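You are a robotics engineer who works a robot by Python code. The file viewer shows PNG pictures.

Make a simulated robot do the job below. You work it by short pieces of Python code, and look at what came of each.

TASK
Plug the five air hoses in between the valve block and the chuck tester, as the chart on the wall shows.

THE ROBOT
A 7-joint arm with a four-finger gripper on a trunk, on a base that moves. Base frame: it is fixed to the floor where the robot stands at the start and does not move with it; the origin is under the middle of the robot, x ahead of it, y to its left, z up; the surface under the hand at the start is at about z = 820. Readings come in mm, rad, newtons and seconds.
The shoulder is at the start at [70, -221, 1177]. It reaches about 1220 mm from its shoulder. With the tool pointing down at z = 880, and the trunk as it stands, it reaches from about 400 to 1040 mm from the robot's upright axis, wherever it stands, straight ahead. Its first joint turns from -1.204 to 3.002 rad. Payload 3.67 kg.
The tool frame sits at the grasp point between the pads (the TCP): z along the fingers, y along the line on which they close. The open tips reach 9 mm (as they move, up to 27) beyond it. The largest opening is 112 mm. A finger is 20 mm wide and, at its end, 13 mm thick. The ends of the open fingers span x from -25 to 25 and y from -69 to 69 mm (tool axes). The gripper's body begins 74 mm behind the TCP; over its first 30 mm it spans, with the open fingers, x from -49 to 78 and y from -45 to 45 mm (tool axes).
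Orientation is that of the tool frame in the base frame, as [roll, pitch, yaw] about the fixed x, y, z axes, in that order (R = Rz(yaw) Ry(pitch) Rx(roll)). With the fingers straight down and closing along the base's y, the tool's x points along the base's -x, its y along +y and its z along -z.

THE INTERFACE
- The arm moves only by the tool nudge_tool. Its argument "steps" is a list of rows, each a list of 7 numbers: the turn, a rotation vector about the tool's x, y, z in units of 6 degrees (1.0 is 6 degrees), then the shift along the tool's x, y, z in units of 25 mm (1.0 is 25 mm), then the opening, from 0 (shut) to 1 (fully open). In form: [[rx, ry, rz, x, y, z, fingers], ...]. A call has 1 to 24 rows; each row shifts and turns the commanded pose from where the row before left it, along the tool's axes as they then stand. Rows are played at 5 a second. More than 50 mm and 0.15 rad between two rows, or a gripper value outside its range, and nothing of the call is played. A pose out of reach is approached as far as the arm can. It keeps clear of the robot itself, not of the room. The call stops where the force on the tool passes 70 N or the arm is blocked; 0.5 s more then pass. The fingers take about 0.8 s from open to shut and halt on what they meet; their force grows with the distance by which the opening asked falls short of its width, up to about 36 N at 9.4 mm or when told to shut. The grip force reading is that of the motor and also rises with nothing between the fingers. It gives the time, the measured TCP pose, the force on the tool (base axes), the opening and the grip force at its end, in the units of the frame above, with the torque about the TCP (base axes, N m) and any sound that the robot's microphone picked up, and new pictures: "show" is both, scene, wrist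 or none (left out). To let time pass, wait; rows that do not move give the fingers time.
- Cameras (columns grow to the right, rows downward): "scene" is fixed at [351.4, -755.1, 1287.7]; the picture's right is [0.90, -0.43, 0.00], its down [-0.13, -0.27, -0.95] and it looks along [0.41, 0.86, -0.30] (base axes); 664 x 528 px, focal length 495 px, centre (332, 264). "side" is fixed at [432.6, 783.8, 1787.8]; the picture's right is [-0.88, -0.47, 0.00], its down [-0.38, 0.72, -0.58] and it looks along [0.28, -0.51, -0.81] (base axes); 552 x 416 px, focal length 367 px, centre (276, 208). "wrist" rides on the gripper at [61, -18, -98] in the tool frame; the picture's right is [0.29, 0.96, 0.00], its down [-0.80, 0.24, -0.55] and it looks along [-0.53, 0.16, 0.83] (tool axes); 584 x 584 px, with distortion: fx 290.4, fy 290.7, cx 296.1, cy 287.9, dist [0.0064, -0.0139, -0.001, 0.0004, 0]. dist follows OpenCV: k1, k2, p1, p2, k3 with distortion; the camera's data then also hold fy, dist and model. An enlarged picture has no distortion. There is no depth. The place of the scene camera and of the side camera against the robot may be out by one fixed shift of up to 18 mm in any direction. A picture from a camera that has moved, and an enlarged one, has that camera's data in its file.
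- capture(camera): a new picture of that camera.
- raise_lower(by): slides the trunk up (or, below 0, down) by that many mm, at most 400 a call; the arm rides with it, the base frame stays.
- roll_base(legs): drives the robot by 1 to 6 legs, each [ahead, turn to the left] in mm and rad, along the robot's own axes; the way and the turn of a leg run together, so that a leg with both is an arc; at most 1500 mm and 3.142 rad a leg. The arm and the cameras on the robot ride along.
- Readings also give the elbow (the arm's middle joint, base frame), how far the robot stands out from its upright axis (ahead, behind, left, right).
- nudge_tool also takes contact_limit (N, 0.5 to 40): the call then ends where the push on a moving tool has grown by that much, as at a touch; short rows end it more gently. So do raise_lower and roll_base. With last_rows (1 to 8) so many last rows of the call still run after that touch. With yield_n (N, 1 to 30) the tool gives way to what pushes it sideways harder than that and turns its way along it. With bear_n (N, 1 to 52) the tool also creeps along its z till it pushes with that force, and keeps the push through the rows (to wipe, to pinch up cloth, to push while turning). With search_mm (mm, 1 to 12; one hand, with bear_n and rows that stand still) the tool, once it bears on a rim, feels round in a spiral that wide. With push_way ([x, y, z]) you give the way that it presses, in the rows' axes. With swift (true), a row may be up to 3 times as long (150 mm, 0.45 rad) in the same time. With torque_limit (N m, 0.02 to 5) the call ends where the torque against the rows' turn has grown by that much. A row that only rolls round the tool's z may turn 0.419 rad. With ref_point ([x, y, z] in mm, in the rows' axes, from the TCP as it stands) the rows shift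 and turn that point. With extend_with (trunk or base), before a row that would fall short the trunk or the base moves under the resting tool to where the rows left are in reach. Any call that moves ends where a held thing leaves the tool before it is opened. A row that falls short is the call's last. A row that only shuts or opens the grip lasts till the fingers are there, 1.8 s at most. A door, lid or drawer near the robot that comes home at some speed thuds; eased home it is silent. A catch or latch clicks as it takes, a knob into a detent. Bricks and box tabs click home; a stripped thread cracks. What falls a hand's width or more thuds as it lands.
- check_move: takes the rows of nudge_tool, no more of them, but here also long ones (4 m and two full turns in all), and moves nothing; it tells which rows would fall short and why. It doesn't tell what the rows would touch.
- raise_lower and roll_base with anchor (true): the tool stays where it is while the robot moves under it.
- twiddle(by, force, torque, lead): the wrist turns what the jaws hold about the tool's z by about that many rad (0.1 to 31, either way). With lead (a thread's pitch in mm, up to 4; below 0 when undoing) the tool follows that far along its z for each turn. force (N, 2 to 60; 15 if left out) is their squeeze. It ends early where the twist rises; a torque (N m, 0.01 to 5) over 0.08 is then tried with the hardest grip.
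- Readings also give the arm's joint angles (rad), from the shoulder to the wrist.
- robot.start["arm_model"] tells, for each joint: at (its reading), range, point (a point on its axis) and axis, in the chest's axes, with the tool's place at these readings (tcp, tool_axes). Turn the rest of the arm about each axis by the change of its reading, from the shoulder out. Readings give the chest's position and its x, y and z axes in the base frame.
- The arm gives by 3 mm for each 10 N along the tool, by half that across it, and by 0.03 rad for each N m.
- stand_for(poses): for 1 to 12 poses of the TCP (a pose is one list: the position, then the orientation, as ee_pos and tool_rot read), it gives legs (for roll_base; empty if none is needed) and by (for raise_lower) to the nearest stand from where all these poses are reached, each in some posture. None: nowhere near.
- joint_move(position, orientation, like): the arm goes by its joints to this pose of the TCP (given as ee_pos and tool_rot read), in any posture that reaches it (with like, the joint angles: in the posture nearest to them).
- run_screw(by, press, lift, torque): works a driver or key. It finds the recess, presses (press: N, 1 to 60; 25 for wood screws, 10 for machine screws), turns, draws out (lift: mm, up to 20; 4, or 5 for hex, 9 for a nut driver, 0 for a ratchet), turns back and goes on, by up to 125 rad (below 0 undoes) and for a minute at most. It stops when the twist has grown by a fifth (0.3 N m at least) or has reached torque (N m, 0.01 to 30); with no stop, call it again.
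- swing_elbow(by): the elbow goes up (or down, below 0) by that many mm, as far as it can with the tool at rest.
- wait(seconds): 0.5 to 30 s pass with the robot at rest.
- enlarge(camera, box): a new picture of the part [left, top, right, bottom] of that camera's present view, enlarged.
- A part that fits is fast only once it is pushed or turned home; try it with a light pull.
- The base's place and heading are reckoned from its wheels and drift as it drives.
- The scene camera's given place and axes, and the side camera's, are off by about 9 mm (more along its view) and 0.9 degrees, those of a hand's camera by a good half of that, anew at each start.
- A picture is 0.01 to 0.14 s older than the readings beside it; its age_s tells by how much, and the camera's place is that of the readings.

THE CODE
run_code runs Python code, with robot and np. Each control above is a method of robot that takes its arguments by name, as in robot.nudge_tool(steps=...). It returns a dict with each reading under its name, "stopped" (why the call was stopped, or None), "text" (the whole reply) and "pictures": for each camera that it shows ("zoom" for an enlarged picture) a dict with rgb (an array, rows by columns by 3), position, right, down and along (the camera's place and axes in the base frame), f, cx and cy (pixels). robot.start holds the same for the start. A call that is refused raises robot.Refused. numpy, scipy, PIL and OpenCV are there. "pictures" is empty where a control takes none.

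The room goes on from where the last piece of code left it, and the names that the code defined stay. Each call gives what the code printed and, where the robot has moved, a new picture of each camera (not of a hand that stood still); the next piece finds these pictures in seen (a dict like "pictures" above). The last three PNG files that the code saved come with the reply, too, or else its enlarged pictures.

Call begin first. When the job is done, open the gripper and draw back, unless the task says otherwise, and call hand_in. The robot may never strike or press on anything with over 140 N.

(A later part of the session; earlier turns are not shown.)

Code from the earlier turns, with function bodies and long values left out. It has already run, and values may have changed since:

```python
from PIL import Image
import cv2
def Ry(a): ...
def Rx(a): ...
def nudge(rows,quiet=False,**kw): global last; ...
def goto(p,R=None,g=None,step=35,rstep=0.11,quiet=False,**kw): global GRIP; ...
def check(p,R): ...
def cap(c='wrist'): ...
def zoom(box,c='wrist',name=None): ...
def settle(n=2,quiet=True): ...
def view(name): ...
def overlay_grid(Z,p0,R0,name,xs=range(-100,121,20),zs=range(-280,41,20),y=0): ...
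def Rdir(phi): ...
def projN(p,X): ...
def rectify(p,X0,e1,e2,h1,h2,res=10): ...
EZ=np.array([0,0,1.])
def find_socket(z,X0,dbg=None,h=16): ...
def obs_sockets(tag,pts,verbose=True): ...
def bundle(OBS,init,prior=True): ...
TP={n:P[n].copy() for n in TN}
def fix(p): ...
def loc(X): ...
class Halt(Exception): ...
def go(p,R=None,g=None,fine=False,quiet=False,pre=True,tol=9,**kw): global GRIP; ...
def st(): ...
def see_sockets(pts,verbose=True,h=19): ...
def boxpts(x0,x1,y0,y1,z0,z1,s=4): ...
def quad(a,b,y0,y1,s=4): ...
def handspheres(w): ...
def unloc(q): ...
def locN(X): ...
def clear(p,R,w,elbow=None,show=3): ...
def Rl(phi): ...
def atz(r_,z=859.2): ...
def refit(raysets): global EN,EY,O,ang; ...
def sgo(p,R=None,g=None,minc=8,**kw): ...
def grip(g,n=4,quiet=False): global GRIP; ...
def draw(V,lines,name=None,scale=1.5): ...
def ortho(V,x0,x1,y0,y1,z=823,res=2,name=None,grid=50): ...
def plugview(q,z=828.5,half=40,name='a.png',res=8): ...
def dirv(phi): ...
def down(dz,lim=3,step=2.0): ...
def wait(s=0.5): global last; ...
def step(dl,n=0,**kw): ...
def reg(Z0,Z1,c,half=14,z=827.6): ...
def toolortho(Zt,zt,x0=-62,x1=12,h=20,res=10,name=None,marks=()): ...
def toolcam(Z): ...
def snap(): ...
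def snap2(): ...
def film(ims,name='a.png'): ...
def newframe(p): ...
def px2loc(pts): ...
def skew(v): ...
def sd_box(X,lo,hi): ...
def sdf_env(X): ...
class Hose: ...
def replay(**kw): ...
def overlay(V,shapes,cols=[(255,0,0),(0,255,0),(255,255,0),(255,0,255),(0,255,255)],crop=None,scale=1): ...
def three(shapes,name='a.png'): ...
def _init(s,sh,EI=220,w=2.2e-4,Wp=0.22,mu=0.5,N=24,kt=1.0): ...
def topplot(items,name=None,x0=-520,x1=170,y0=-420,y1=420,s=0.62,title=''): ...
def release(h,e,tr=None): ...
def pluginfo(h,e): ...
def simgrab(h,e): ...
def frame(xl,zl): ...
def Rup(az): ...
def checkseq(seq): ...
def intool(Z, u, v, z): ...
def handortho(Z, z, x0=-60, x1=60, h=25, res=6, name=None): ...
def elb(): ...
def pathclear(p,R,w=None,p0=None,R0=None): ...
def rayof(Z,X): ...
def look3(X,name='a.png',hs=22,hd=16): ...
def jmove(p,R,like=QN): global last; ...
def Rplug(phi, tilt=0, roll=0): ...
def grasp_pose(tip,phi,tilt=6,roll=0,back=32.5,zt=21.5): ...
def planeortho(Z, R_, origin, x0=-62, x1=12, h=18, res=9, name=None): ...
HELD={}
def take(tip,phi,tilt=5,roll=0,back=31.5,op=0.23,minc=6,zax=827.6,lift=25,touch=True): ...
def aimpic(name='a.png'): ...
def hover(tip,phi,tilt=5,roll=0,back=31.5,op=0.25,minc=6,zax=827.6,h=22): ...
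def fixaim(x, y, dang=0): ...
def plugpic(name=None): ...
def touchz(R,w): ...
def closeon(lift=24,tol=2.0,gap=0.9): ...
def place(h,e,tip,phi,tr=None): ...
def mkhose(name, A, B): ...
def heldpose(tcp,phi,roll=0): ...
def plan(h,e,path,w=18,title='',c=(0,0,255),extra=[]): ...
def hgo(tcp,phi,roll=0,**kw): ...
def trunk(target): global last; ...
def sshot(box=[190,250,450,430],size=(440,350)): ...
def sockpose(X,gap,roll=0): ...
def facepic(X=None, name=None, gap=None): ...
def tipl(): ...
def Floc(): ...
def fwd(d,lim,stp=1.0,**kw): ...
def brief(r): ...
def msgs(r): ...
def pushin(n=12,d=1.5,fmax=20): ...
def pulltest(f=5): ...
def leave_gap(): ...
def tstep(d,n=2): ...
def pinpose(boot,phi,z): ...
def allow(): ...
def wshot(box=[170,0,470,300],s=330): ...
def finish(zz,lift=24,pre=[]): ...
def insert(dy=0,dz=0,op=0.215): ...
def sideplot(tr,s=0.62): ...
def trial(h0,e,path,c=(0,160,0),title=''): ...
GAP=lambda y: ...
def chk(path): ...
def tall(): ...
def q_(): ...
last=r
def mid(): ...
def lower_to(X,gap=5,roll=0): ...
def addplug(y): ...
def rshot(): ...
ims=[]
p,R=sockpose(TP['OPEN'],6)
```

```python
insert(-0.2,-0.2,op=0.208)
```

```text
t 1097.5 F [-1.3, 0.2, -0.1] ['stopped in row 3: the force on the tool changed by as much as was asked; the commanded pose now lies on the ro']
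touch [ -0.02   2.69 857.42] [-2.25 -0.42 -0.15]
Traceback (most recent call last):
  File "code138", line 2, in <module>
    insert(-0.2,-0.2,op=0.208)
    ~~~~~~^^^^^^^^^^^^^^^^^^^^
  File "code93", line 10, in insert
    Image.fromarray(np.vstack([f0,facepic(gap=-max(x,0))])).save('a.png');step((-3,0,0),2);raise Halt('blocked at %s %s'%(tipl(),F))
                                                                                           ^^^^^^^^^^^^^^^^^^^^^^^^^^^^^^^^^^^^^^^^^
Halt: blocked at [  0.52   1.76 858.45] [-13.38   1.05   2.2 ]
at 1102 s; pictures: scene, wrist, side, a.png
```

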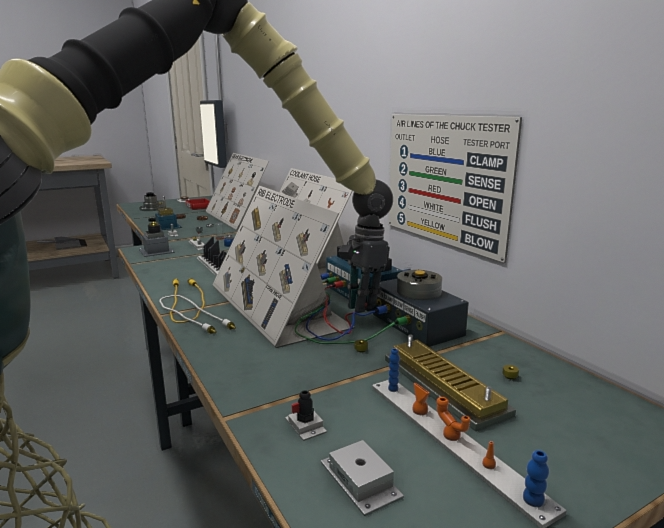

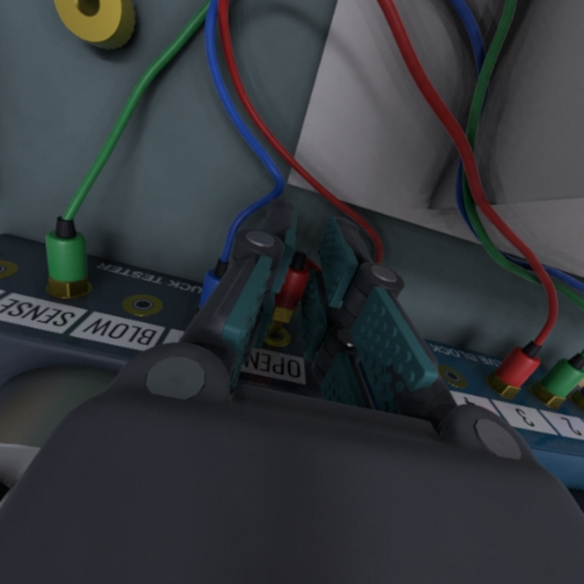

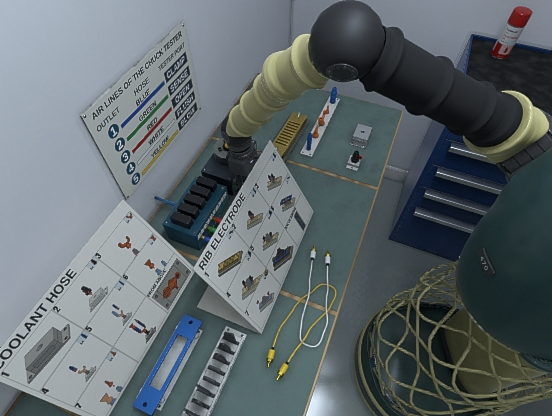

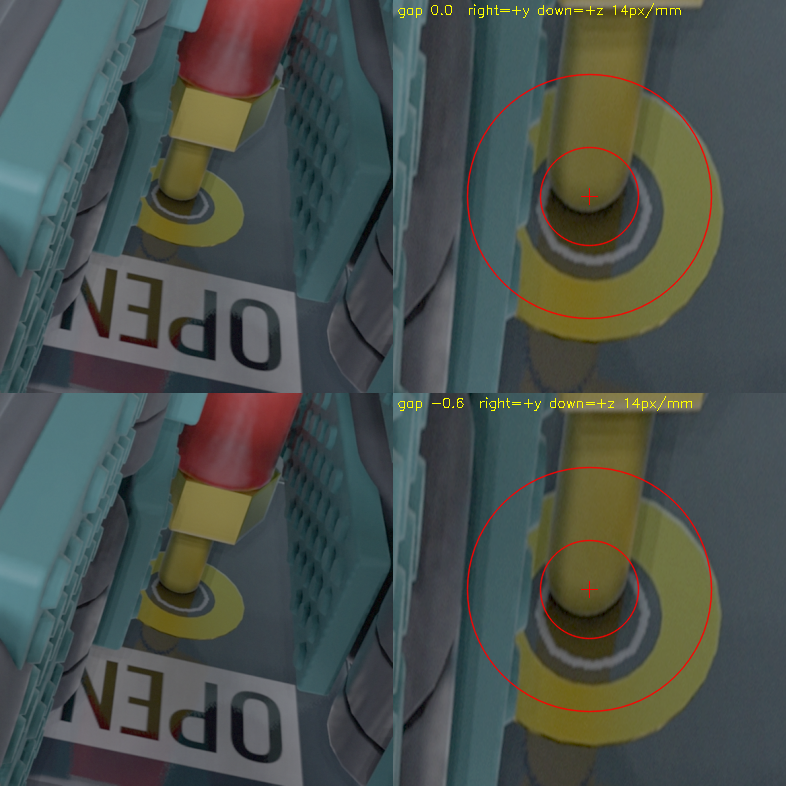

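```python
step((-2,0,0),3);print(tipl(),Floc())
step((0,0.3,1.2),3);print(tipl(),Floc())
facepic(gap=0.3,name='a.png');
```

```text
[ -0.72   2.66 860.35] [-0.21 -0.04 -0.18]
[ -0.25   2.22 860.75] [-0.22  0.17 -0.29]
at 1103 s; pictures: scene, wrist, side, a.png
```

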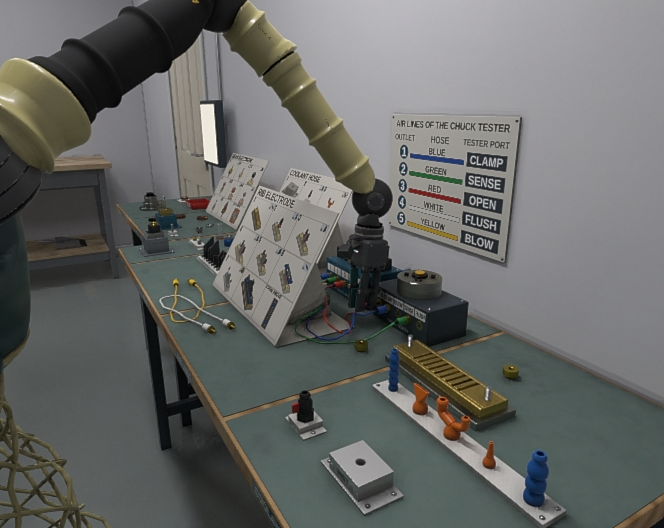

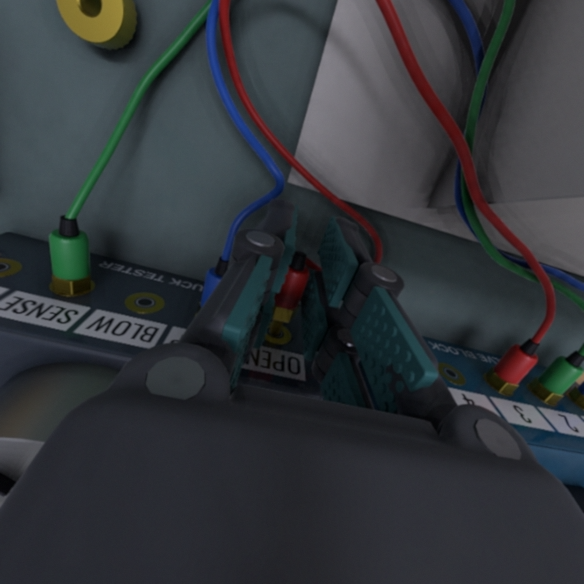

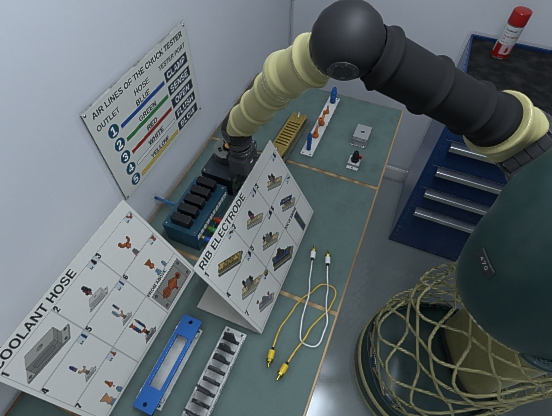

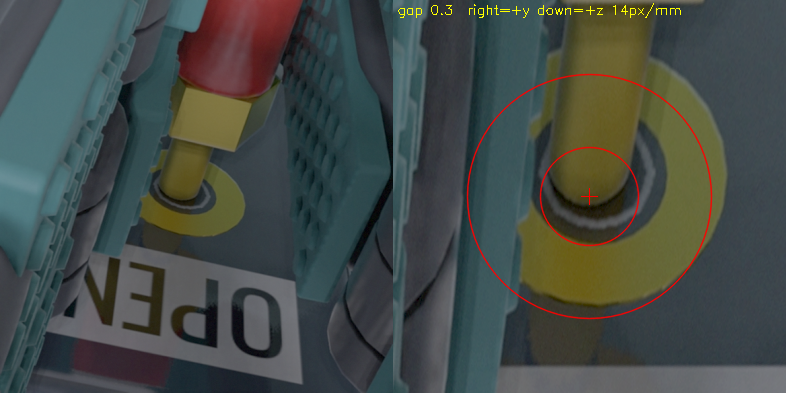

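```python
def push_in(op=0.208,first=(1.5,0,0)):
    snap=False;f0=facepic(gap=0)
    for k in range(26):
        F=Floc();x=tipl()[0]
        if F[0]<-17 and snap: break
        if F[0]<-9 and x<3 and k>1 or F[0]<-22:
            Image.fromarray(np.vstack([f0,facepic(gap=0)])).save('a.png');step((-4,0,0),2);raise Halt('blocked at %s %s'%(tipl(),F))
        c=np.clip(F[1:]*0.2,-0.6,0.6)
        r=step(first if k==0 else (1.0 if snap else 1.5,c[0],c[1]),3);m=msgs(r)
        if any('snap' in s or 'click' in s for s in m): snap=True
        if m or k<4: print(k,tipl(),Floc(),m)
    print('home',tipl(),Floc(),'snap',snap)
    if not snap: Image.fromarray(np.vstack([f0,facepic(gap=-14)])).save('a.png');raise Halt('no snap')
    pulltest(5)
    grip(op,5,quiet=True);print(last['grip_width'],Floc())
    Image.fromarray(np.hstack([f0[:,393:],facepic(gap=-14)])).save('a.png')
push_in(first=(1.5,0.5,-0.3))
```

```text
0 [  0.4    2.21 858.96] [-1.63  0.54  0.67] []
1 [  2.53   3.62 860.  ] [-3.11  1.55  1.13] []
2 [  3.44   2.51 860.06] [-2.8   1.1   1.45] []
3 [  3.89   2.47 860.07] [-3.34  0.85  1.23] []
10 [ 12.65   1.94 858.91] [-10.02  -0.95   0.76] ['heard: snap']
home [ 14.16   1.66 859.58] [-18.48   0.98   1.9 ] snap True
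pull [ 14.14   1.71 859.5 ] [ 5.38 -1.04 -1.8 ] []
relaxed [ 14.11   1.68 859.56] [-0.72 -0.1   0.91]
22.9 [-0.1   0.1   0.36]
at 1128 s; pictures: scene, wrist, side, a.png
```

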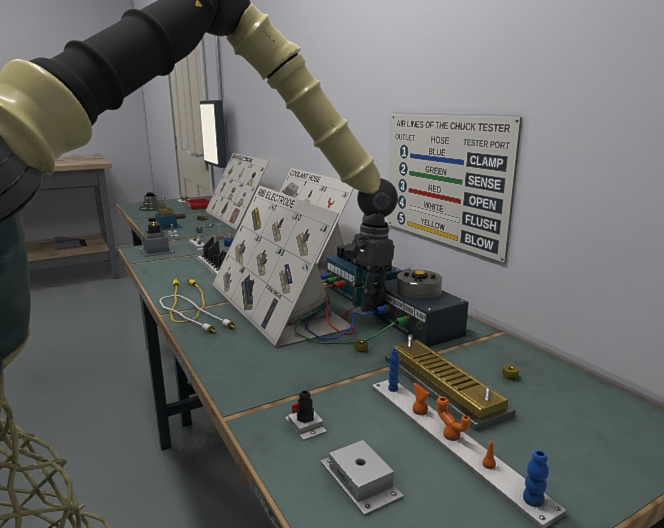

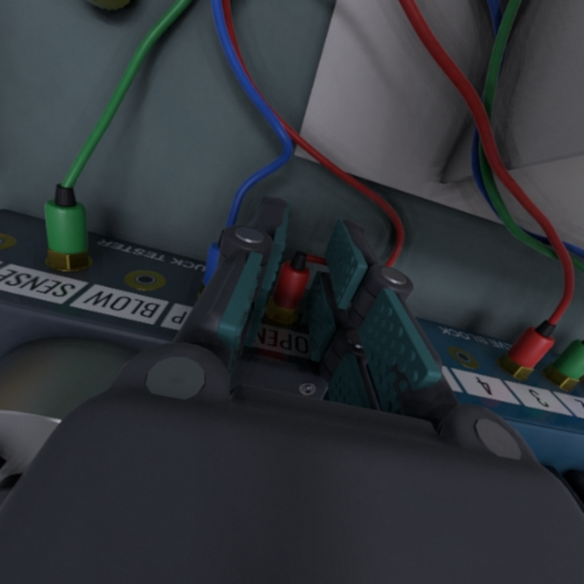

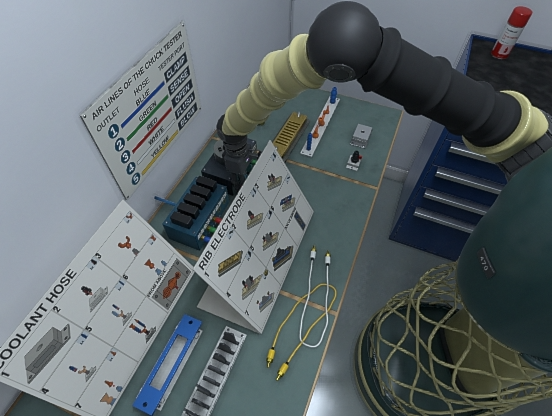

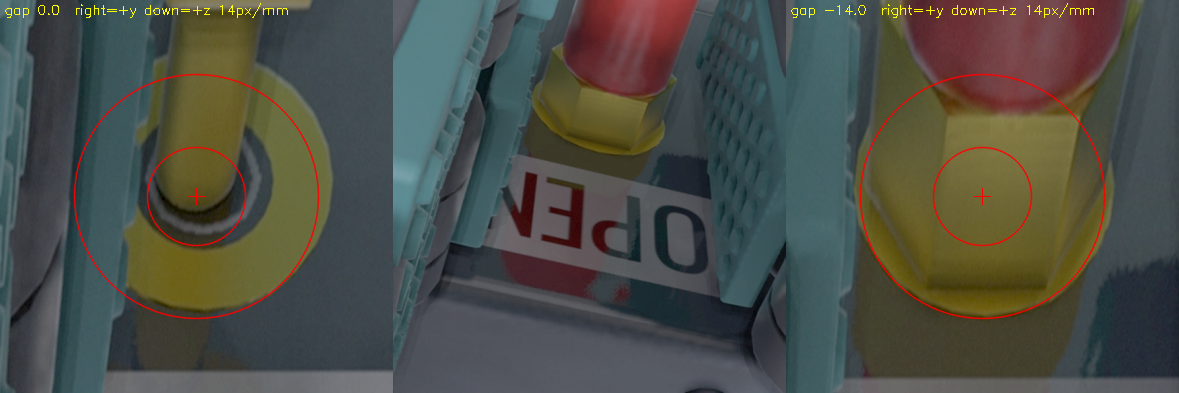

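```python
step((-1,0,10),1);step((-2,0,10),1);i0=wshot([170,100,470,400]);print(Floc());step((-6,0,12),2);i1=wshot([170,100,470,400])
sgo(unloc((-50,-60,930)),Rplug(5,5),step=15)
sgo(unloc((-70,-110,990)),Rplug(10,0),step=20)
addplug(0)
Image.fromarray(np.hstack([i0,i1])).save('a.png')
Image.fromarray(zoom([260,250,440,390],'scene')['rgb']).save('b.png')
```

```text
[-0.18  0.21 -0.2 ]
pos [860.   80.2 930.3] loc [-50.03 -56.74 930.3 ] xdir -170.7 z [-0.08 -0.01 -1.  ] F [0.1, -0.21, 0.07] w 22.9 gf 0.0 q [ 2.25  0.   -0.54  1.82  0.65 -0.72 -0.55]
    path clearance (15.9, 'fingers', 'tester', 0.17) now [(26.0, 'fingers', 'tester')]
pos [841.9  22.2 991.1] loc [ -72.53 -113.18  991.1 ] xdir -165.6 z [-0. -0. -1.] F [-0.01, 0.2, 0.33] w 22.9 gf 0.0 q [ 2.41  0.05 -0.58  1.93  0.6  -0.64 -0.7 ]
    path clearance (31.5, 'fingers', 'tester', 0.14) now [(57.2, 'body', 'board')]
at 1135 s; pictures: scene, wrist, side, a.png, b.png
```

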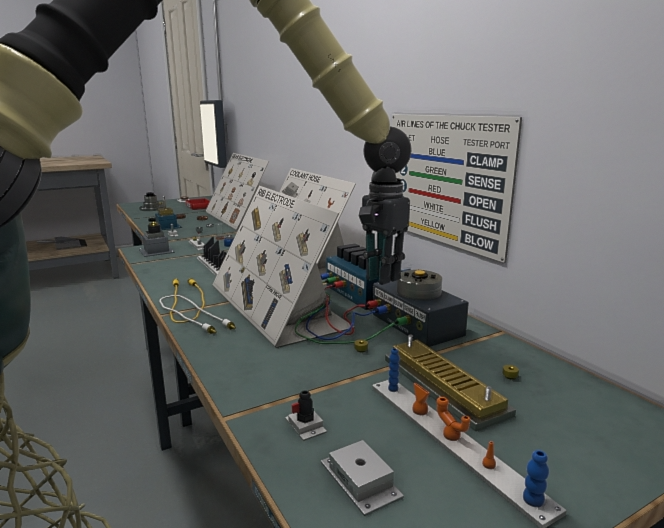

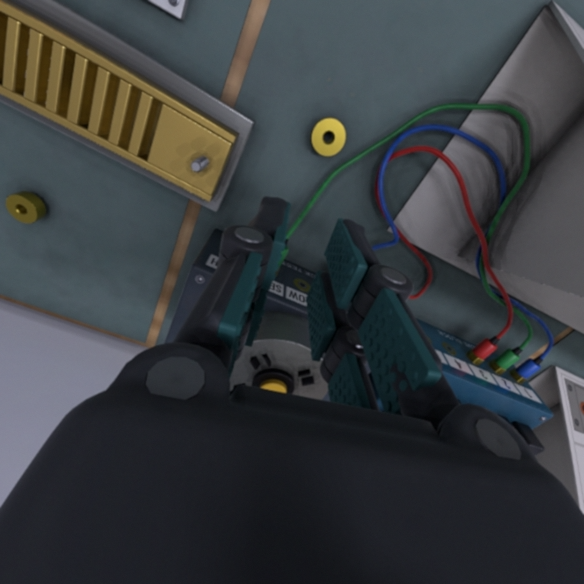

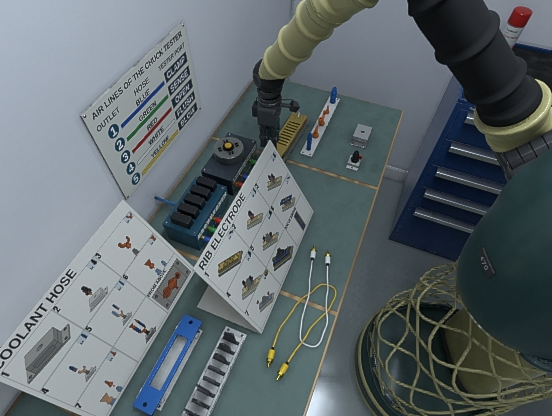

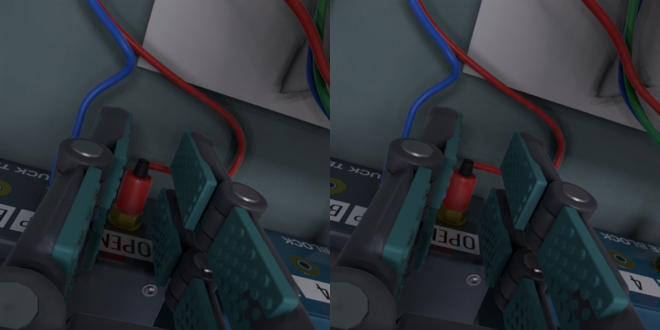

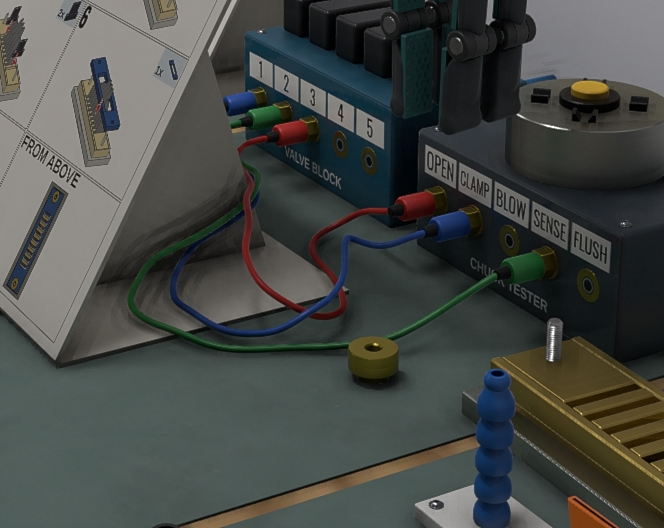

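```python
trunk(50)
grip(0.8,4,quiet=True)
seq=[(unloc((-230,-130,1030)),Rplug(0,0)),(unloc((-340,-40,1040)),Rplug(-30,0)),(unloc((-345,150,1030)),Rplug(-70,0)),(unloc((-345,260,1020)),Rplug(-85,0))]
print(checkseq(seq))
for p,R in seq[:2]: sgo(p,R,step=25);elb()
print(checkseq(seq[2:]))
```

```text
(6, 'would fall short: row 3 (row 3: joint 4 at its end (1 is at the shoulder); short by 9.0 mm and 0.035 rad; another posture of the arm reaches the last pose; with extend_with the robot looks for a place from which the rows are in reach)')
pos [ 686.3   -7.5 1028.8] loc [-229.95 -130.84 1028.8 ] xdir -175.3 z [-0.01  0.   -1.  ] F [-0.31, 0.05, 0.12] w 89.9 gf 0.0 q [ 2.46  0.21 -0.48  2.29  0.76 -0.22 -0.8 ]
    path clearance (37.7, 'fingers', 'board', 0.43) now [(71.6, 'fingers', 'board')]
elbow [-336.74  -60.13 1715.9 ] [(71.6, 'fingers', 'board'), (105.5, 'body', 'board')] trunk [-790.0, 50.0]
Traceback (most recent call last):
  File "code142", line 6, in <module>
    for p,R in seq[:2]: sgo(p,R,step=25);elb()
                        ~~~^^^^^^^^^^^^^
  File "code22", line 14, in sgo
    r=go(p,R,g,**kw)
  File "code19", line 11, in go
    if 'every row' not in t: raise Halt(t)
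                             ^^^^^^^^^^^^^
Halt: would fall short: row 5 (row 5: joint 4 at its end (1 is at the shoulder); short by 9.0 mm and 0.035 rad; the last pose is in reach with the trunk moved by -200.0 mm; with extend_with the robot looks for a place from which the rows are in reach)
at 1142 s; pictures: scene, wrist, side
```

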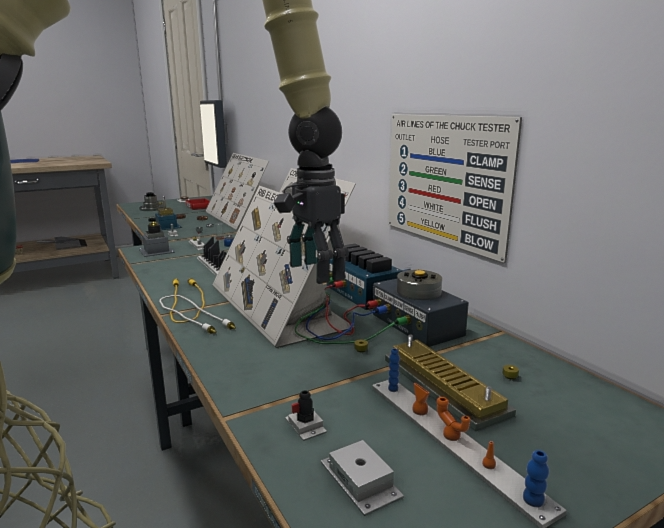

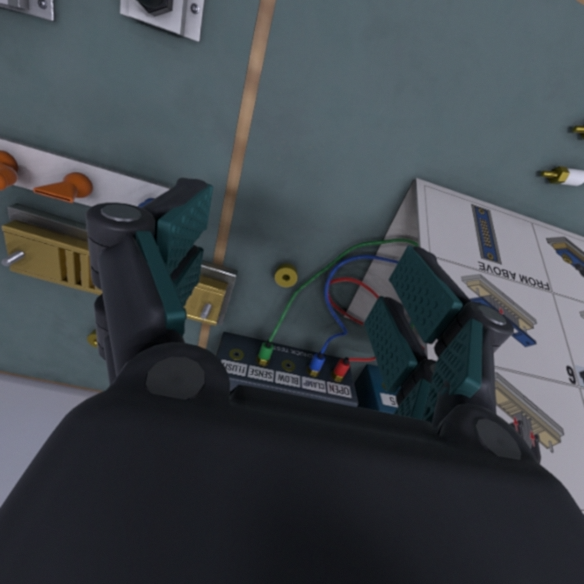

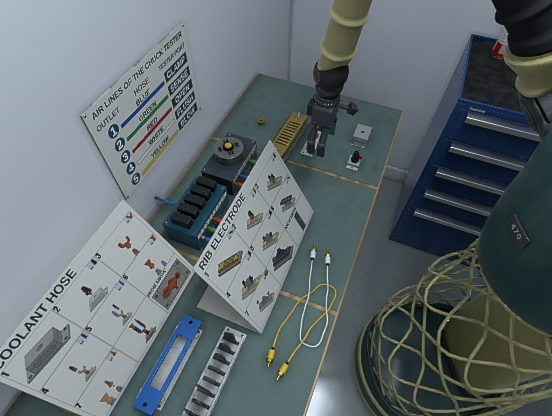

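```python
seq=[(unloc((-295,-50,1020)),Rplug(-20,0)),(unloc((-320,100,1020)),Rplug(-50,0)),(unloc((-345,260,1020)),Rplug(-85,0))]
print(checkseq(seq))
for p,R in seq: sgo(p,R,step=25);elb()
V=fix(cap());ortho(V,-440,-240,90,500,z=824,res=3,name='a.png');
```

```text
(5, 'every row is in reach')
pos [ 618.2   67.4 1021.1] loc [-292.1   -50.93 1021.1 ] xdir 164.4 z [ 0.01 -0.   -1.  ] F [-0.29, -0.15, 0.02] w 89.9 gf 0.1 q [ 2.47  0.17 -0.29  2.42  1.   -0.05 -0.52]
    path clearance (64.2, 'fingers', 'board', 0.44) now [(77.3, 'fingers', 'board')]
elbow [-348.    -30.58 1720.1 ] [(77.3, 'fingers', 'board'), (114.6, 'fingers', 'gusset')] trunk [-790.0, 50.0]
pos [ 577.6  216.1 1019.5] loc [-321.16  100.45 1019.5 ] xdir 134.5 z [-0.  0. -1.] F [0.23, -0.03, 0.14] w 89.9 gf 0.0 q [ 2.44 -0.21 -0.09  2.38  1.33 -0.23  0.08]
    path clearance (77.8, 'fingers', 'board', 0.08) now [(88.0, 'fingers', 'board')]
elbow [-427.9   157.41 1707.1 ] [(88.0, 'fingers', 'board'), (106.1, 'fingers', 'gusset')] trunk [-790.0, 50.0]
pos [ 542.2  371.3 1019.7] loc [-344.53  257.91 1019.7 ] xdir 99.3 z [-0.  0. -1.] F [0.01, -0.18, -0.15] w 89.9 gf 0.0 q [ 2.44 -0.2   0.25  2.21 -0.04 -0.2   2.31]
    path clearance (88.9, 'fingers', 'board', 0.07) now [(107.6, 'fingers', 'board')]
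elbow [-432.9   165.42 1707.7 ] [(107.6, 'fingers', 'board'), (123.8, 'fingers', 'gusset')] trunk [-790.0, 50.0]
at 1151 s; pictures: scene, wrist, side, a.png
```

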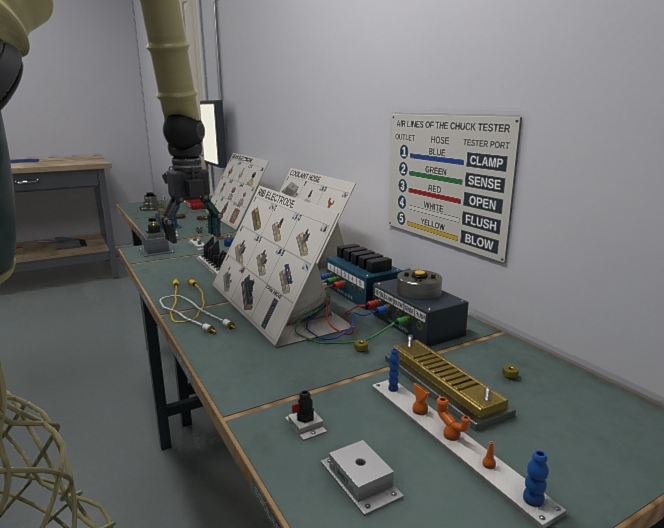

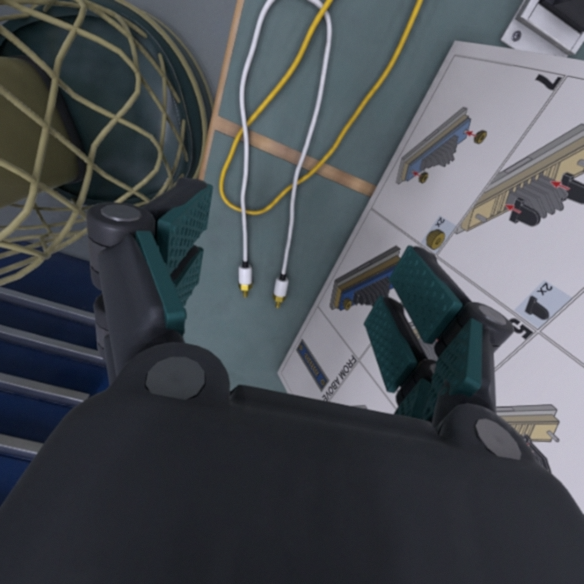

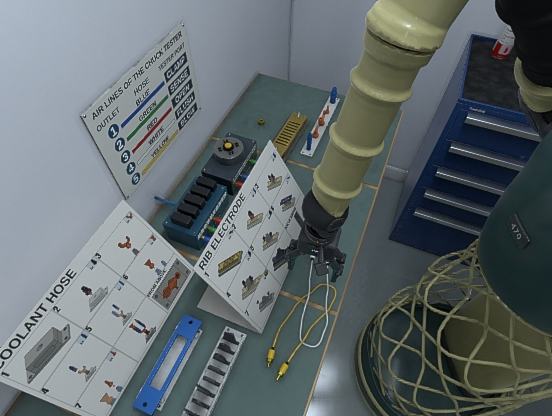

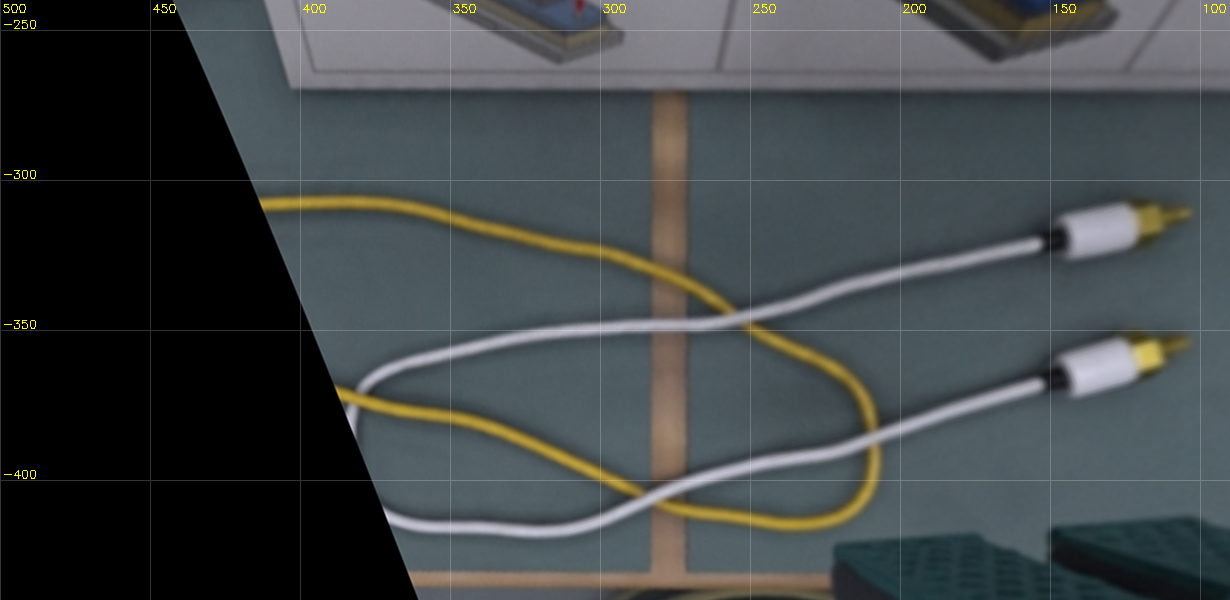

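```python
print([j['range'] for j in robot.start['arm_model']['joints']] if 'joints' in robot.start['arm_model'] else robot.start['arm_model'].keys())
seq=[(unloc((-350,320,1020)),Rplug(0,0)),(unloc((-350,400,1010)),Rplug(90,0))]
print(checkseq(seq))
for p,R in seq: sgo(p,R,step=25);elb()
V=fix(cap());ortho(V,-440,-200,200,600,z=824,res=3,name='a.png');
```

```text
dict_keys(['at', 'range', 'point', 'axis', 'slides', 'tcp', 'tool_axes'])
(8, 'every row is in reach')
pos [ 530.9  436.2 1019.4] loc [-350.81  323.48 1019.4 ] xdir -175.7 z [ 0.  0. -1.] F [0.09, 0.17, 0.07] w 89.9 gf 0.1 q [ 2.36 -0.11  0.41  2.11 -0.69 -0.34  1.5 ]
    path clearance (106.6, 'fingers', 'board', 0.13) now [(142.9, 'fingers', 'board')]
elbow [-389.59  141.62 1684.6 ] [(142.9, 'fingers', 'board'), (157.4, 'fingers', 'gusset')] trunk [-790.0, 50.0]
pos [ 525.2  512.4 1011.5] loc [-350.64  399.9  1011.5 ] xdir -85.3 z [ 0.   -0.01 -1.  ] F [0.1, 0.73, 0.16] w 89.9 gf 0.0 q [ 2.14  0.07  0.69  1.96 -1.15 -0.68  0.3 ]
    path clearance (107.2, 'fingers', 'board', 0.81) now [(110.5, 'fingers', 'board')]
elbow [-290.19   96.25 1600.1 ] [(110.5, 'fingers', 'board'), (132.6, 'fingers', 'gusset')] trunk [-790.0, 50.0]
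at 1159 s; pictures: scene, wrist, side, a.png
```

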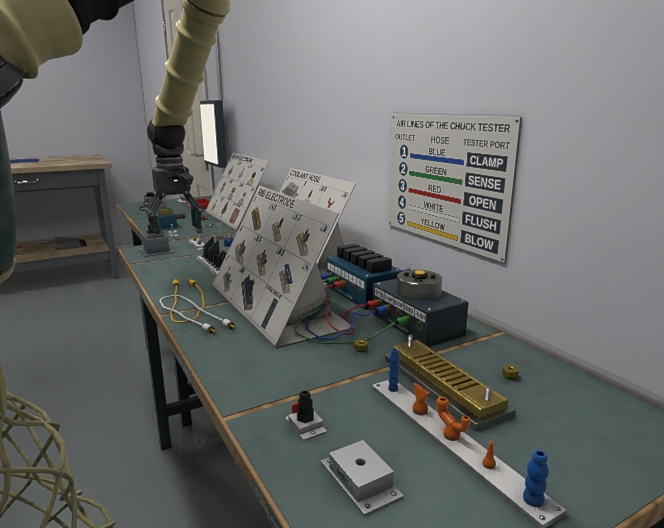

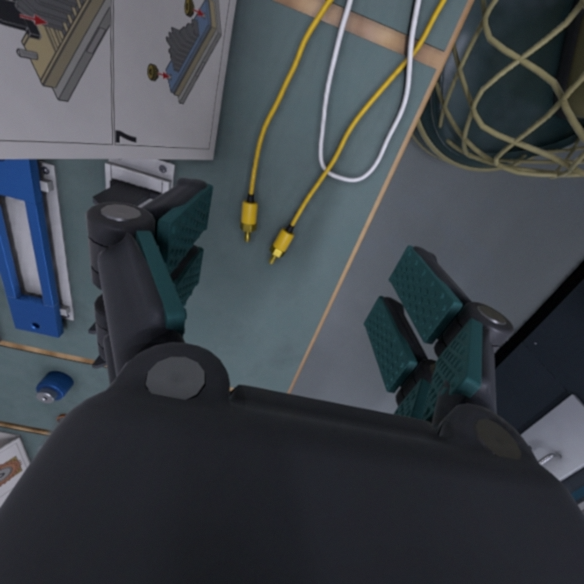

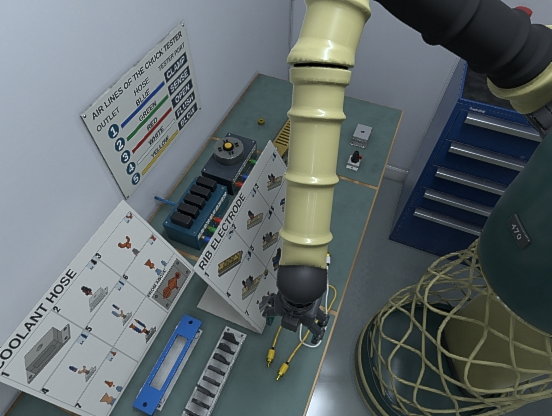

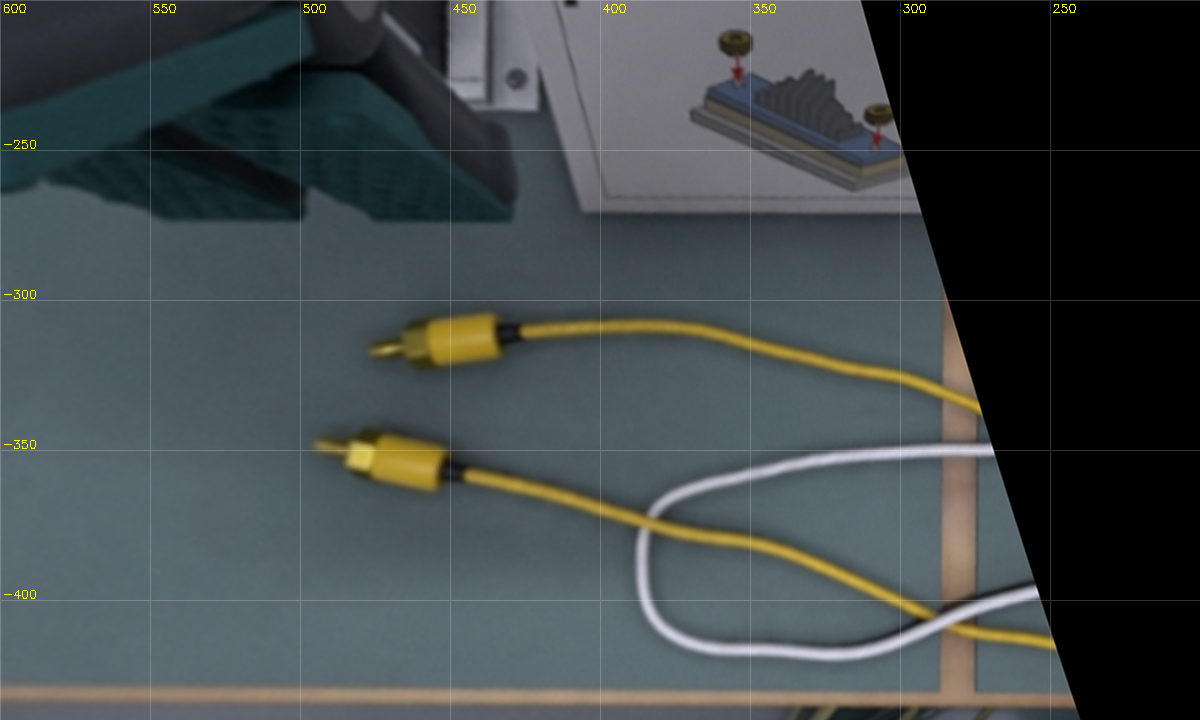

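```python
print(robot.start['arm_model']['range'])
trunk(130)
hover((-348,493),79,tilt=5,h=24,op=0.24);elb()
```

```text
[[-1.15192, 2.96706], [-0.40143, 2.56563], [-2.56563, 2.56563], [0.03491, 2.51327], [-2.86234, 2.86234], [-2.00713, 2.00713], [-3.00197, 3.00197]]
pos [513.2 560.4 873.2] loc [-358.92  448.68  873.2 ] xdir -96.6 z [-0.01 -0.08 -1.  ] F [0.01, -0.41, -0.11] w 26.5 gf 0.0 q [ 2.03 -0.07  0.68  1.79 -1.03 -0.73  0.43]
    path clearance (80.5, 'fingers', 'board', 1.0) now [(82.3, 'fingers', 'board')]
at grasp (74.1, 'fingers', 'board', 1.0)
elbow [-300.39  164.24 1466.  ] [(82.3, 'fingers', 'board'), (107.5, 'body', 'board')] trunk [-710.0, 130.0]
at 1166 s; pictures: scene, wrist, side, a.png
```

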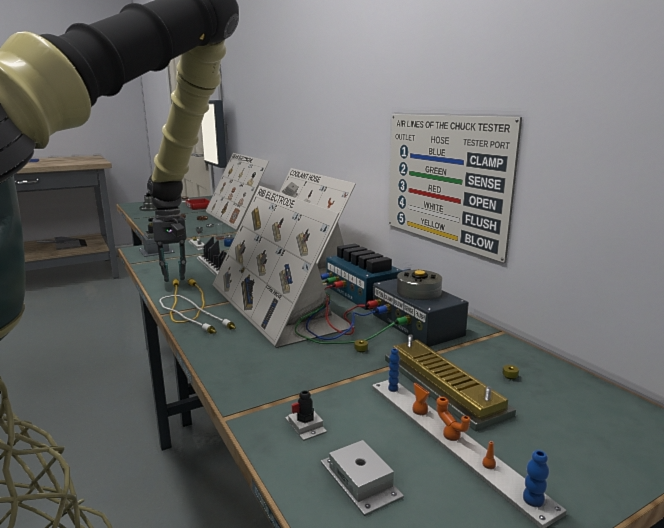

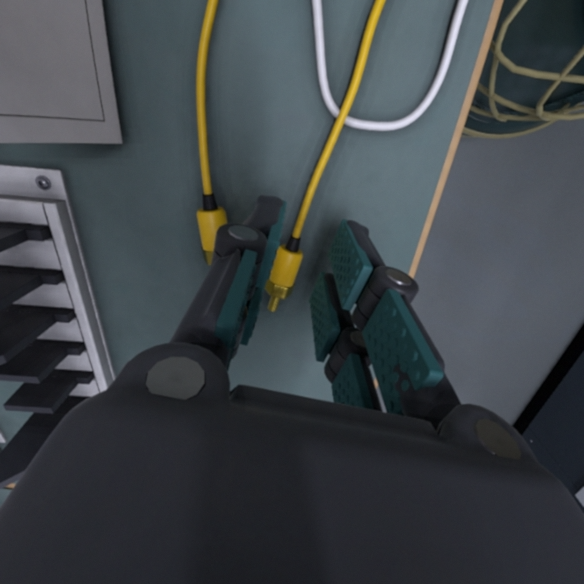

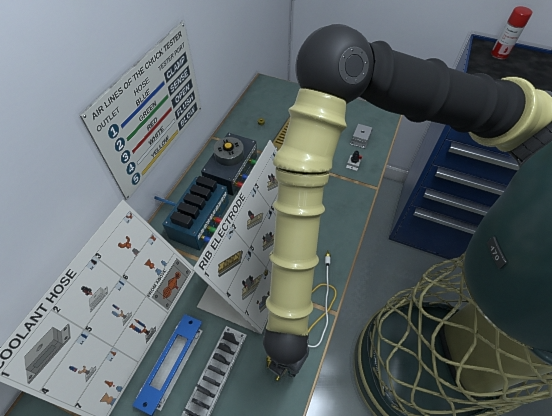

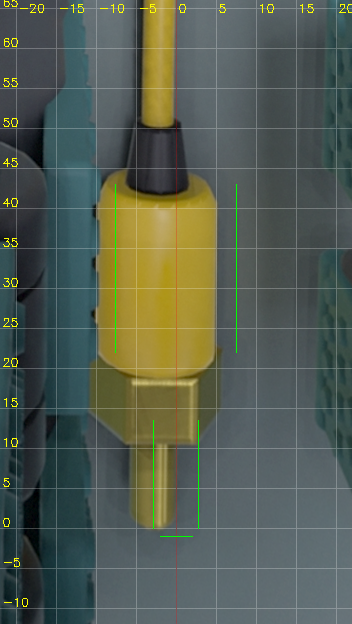

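```python
fixaim(0.6,-2.6,0.8)
closeon()
```

```text
t 1171.2 F [0.7, 0.5, 0.3] ['stopped in row 16: the force on the tool changed by as much as was asked; the commanded pose now lies on the r']
touch z 848.9 planned 849.9 [0.7, 0.5, 0.3]
pos [518.5 561.7 850.2] loc [-353.54  449.56  850.2 ] xdir -97.6 z [-0.01 -0.08 -1.  ] F [0.02, 0.18, 0.09] w 17.4 gf 36.0 q [ 2.   -0.08  0.65  1.77 -1.04 -0.7   0.44]
pos [518.1 561.5 874.8] loc [-353.95  449.4   874.8 ] xdir -97.6 z [-0.01 -0.08 -1.  ] F [-0.23, -0.03, 0.12] w 17.4 gf 35.9 q [ 2.03 -0.07  0.67  1.78 -1.02 -0.72  0.43]
tip in tool [-46.39   1.3   18.82]
at 1176 s; pictures: scene, wrist, side, a.png
```

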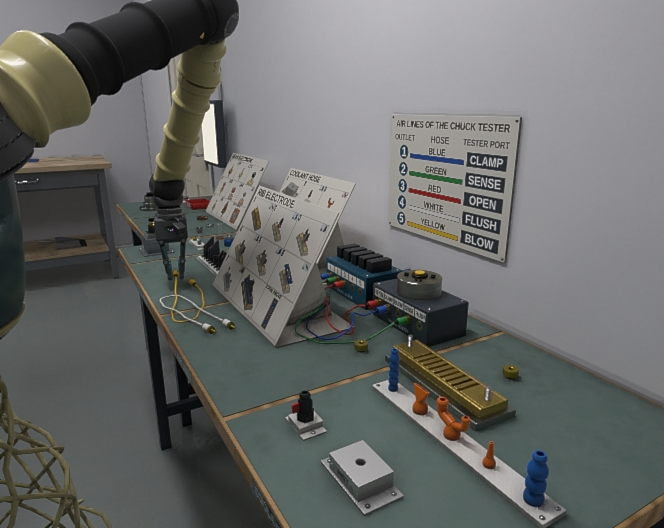

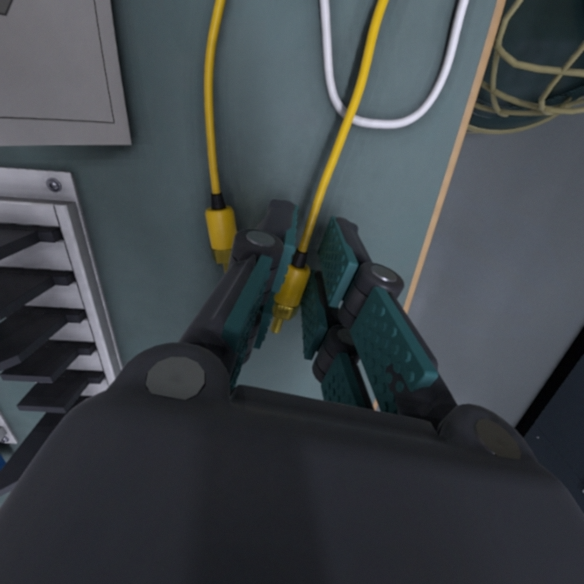

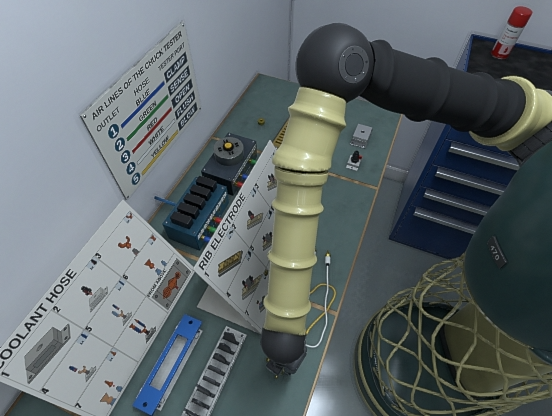

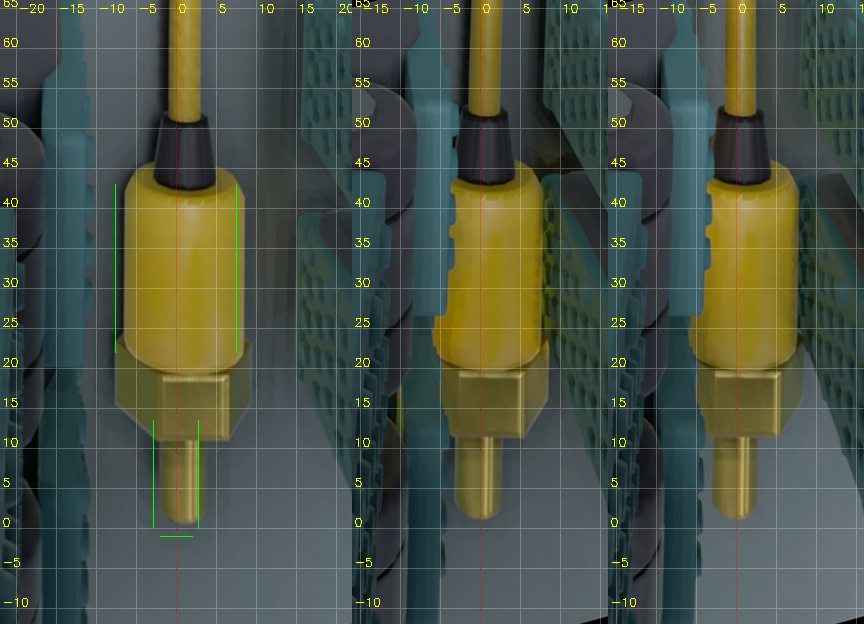

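```python
HELD['o']=HELD['o']+1.8*HELD['B'][:,0]
def yshot(): return cv2.resize(zoom([135,225,265,345],'scene')['rgb'],(390,360),interpolation=cv2.INTER_AREA)
ims=[]
for w in [((-318,440,915),79),((-312,410,980),79),((-318,370,1050),79)]:
    hgo(*w,quiet=True,step=6);ims.append(yshot())
st();elb()
Image.fromarray(np.hstack(ims)).save('a.png')
```

```text
pos [ 561.6  483.9 1049.8] loc [-316.54  368.68 1049.8 ] xdir -96.5 z [-0.01 -0.08 -1.  ] F [0.22, -0.22, -0.28] w 17.4 gf 35.8 q [ 2.29  0.18  0.74  1.96 -0.92 -0.9   0.27]
elbow [-307.47   24.17 1582.9 ] [(121.7, 'fingers', 'board'), (140.2, 'fingers', 'gusset')] trunk [-710.0, 130.0]
at 1186 s; pictures: scene, wrist, side, a.png
```

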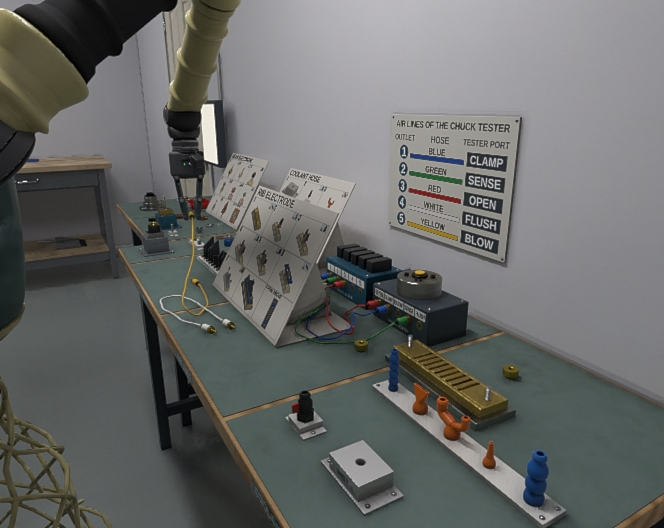

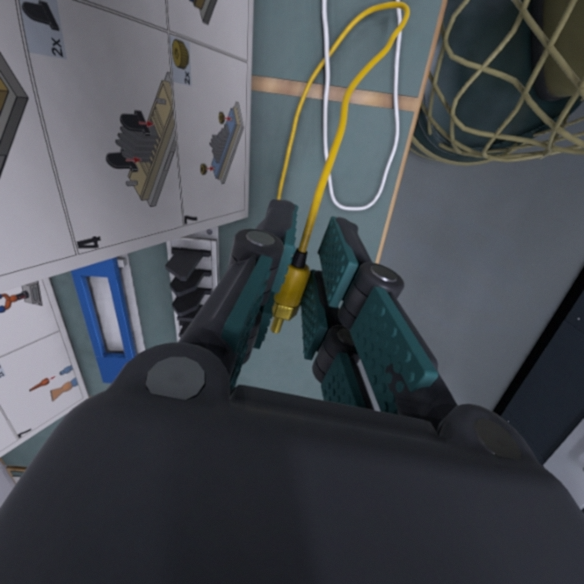

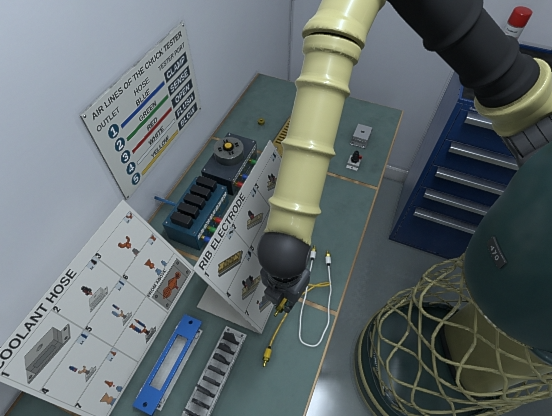

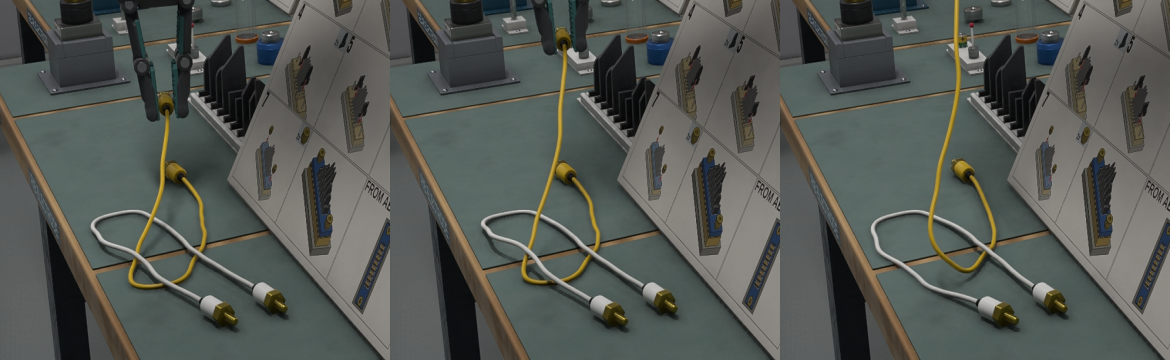

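```python
def yshot(): return cv2.resize(zoom([135,205,265,345],'scene')['rgb'],(360,390),interpolation=cv2.INTER_AREA)
path=[((-345,290,1130),79),((-355,220,1200),79),((-355,180,1260),79)]
print(chk(path))
ims=[]
for w in path:
    hgo(*w,quiet=True,step=6);ims.append(yshot())
st();elb()
Image.fromarray(np.hstack(ims)).save('a.png')
```

```text
(3, 'every row is in reach')
pos [ 538.4  292.9 1256.8] loc [-354.34  180.03 1256.8 ] xdir -97.0 z [-0.01 -0.09 -1.  ] F [0.27, -0.19, -0.11] w 17.4 gf 35.7 q [ 2.73  0.58  0.75  2.23 -0.78 -1.22  0.14]
elbow [-399.69 -242.03 1662.6 ] [(253.8, 'fingers', 'board'), (295.0, 'fingers', 'gusset')] trunk [-710.0, 130.0]
at 1198 s; pictures: scene, wrist, side, a.png
```

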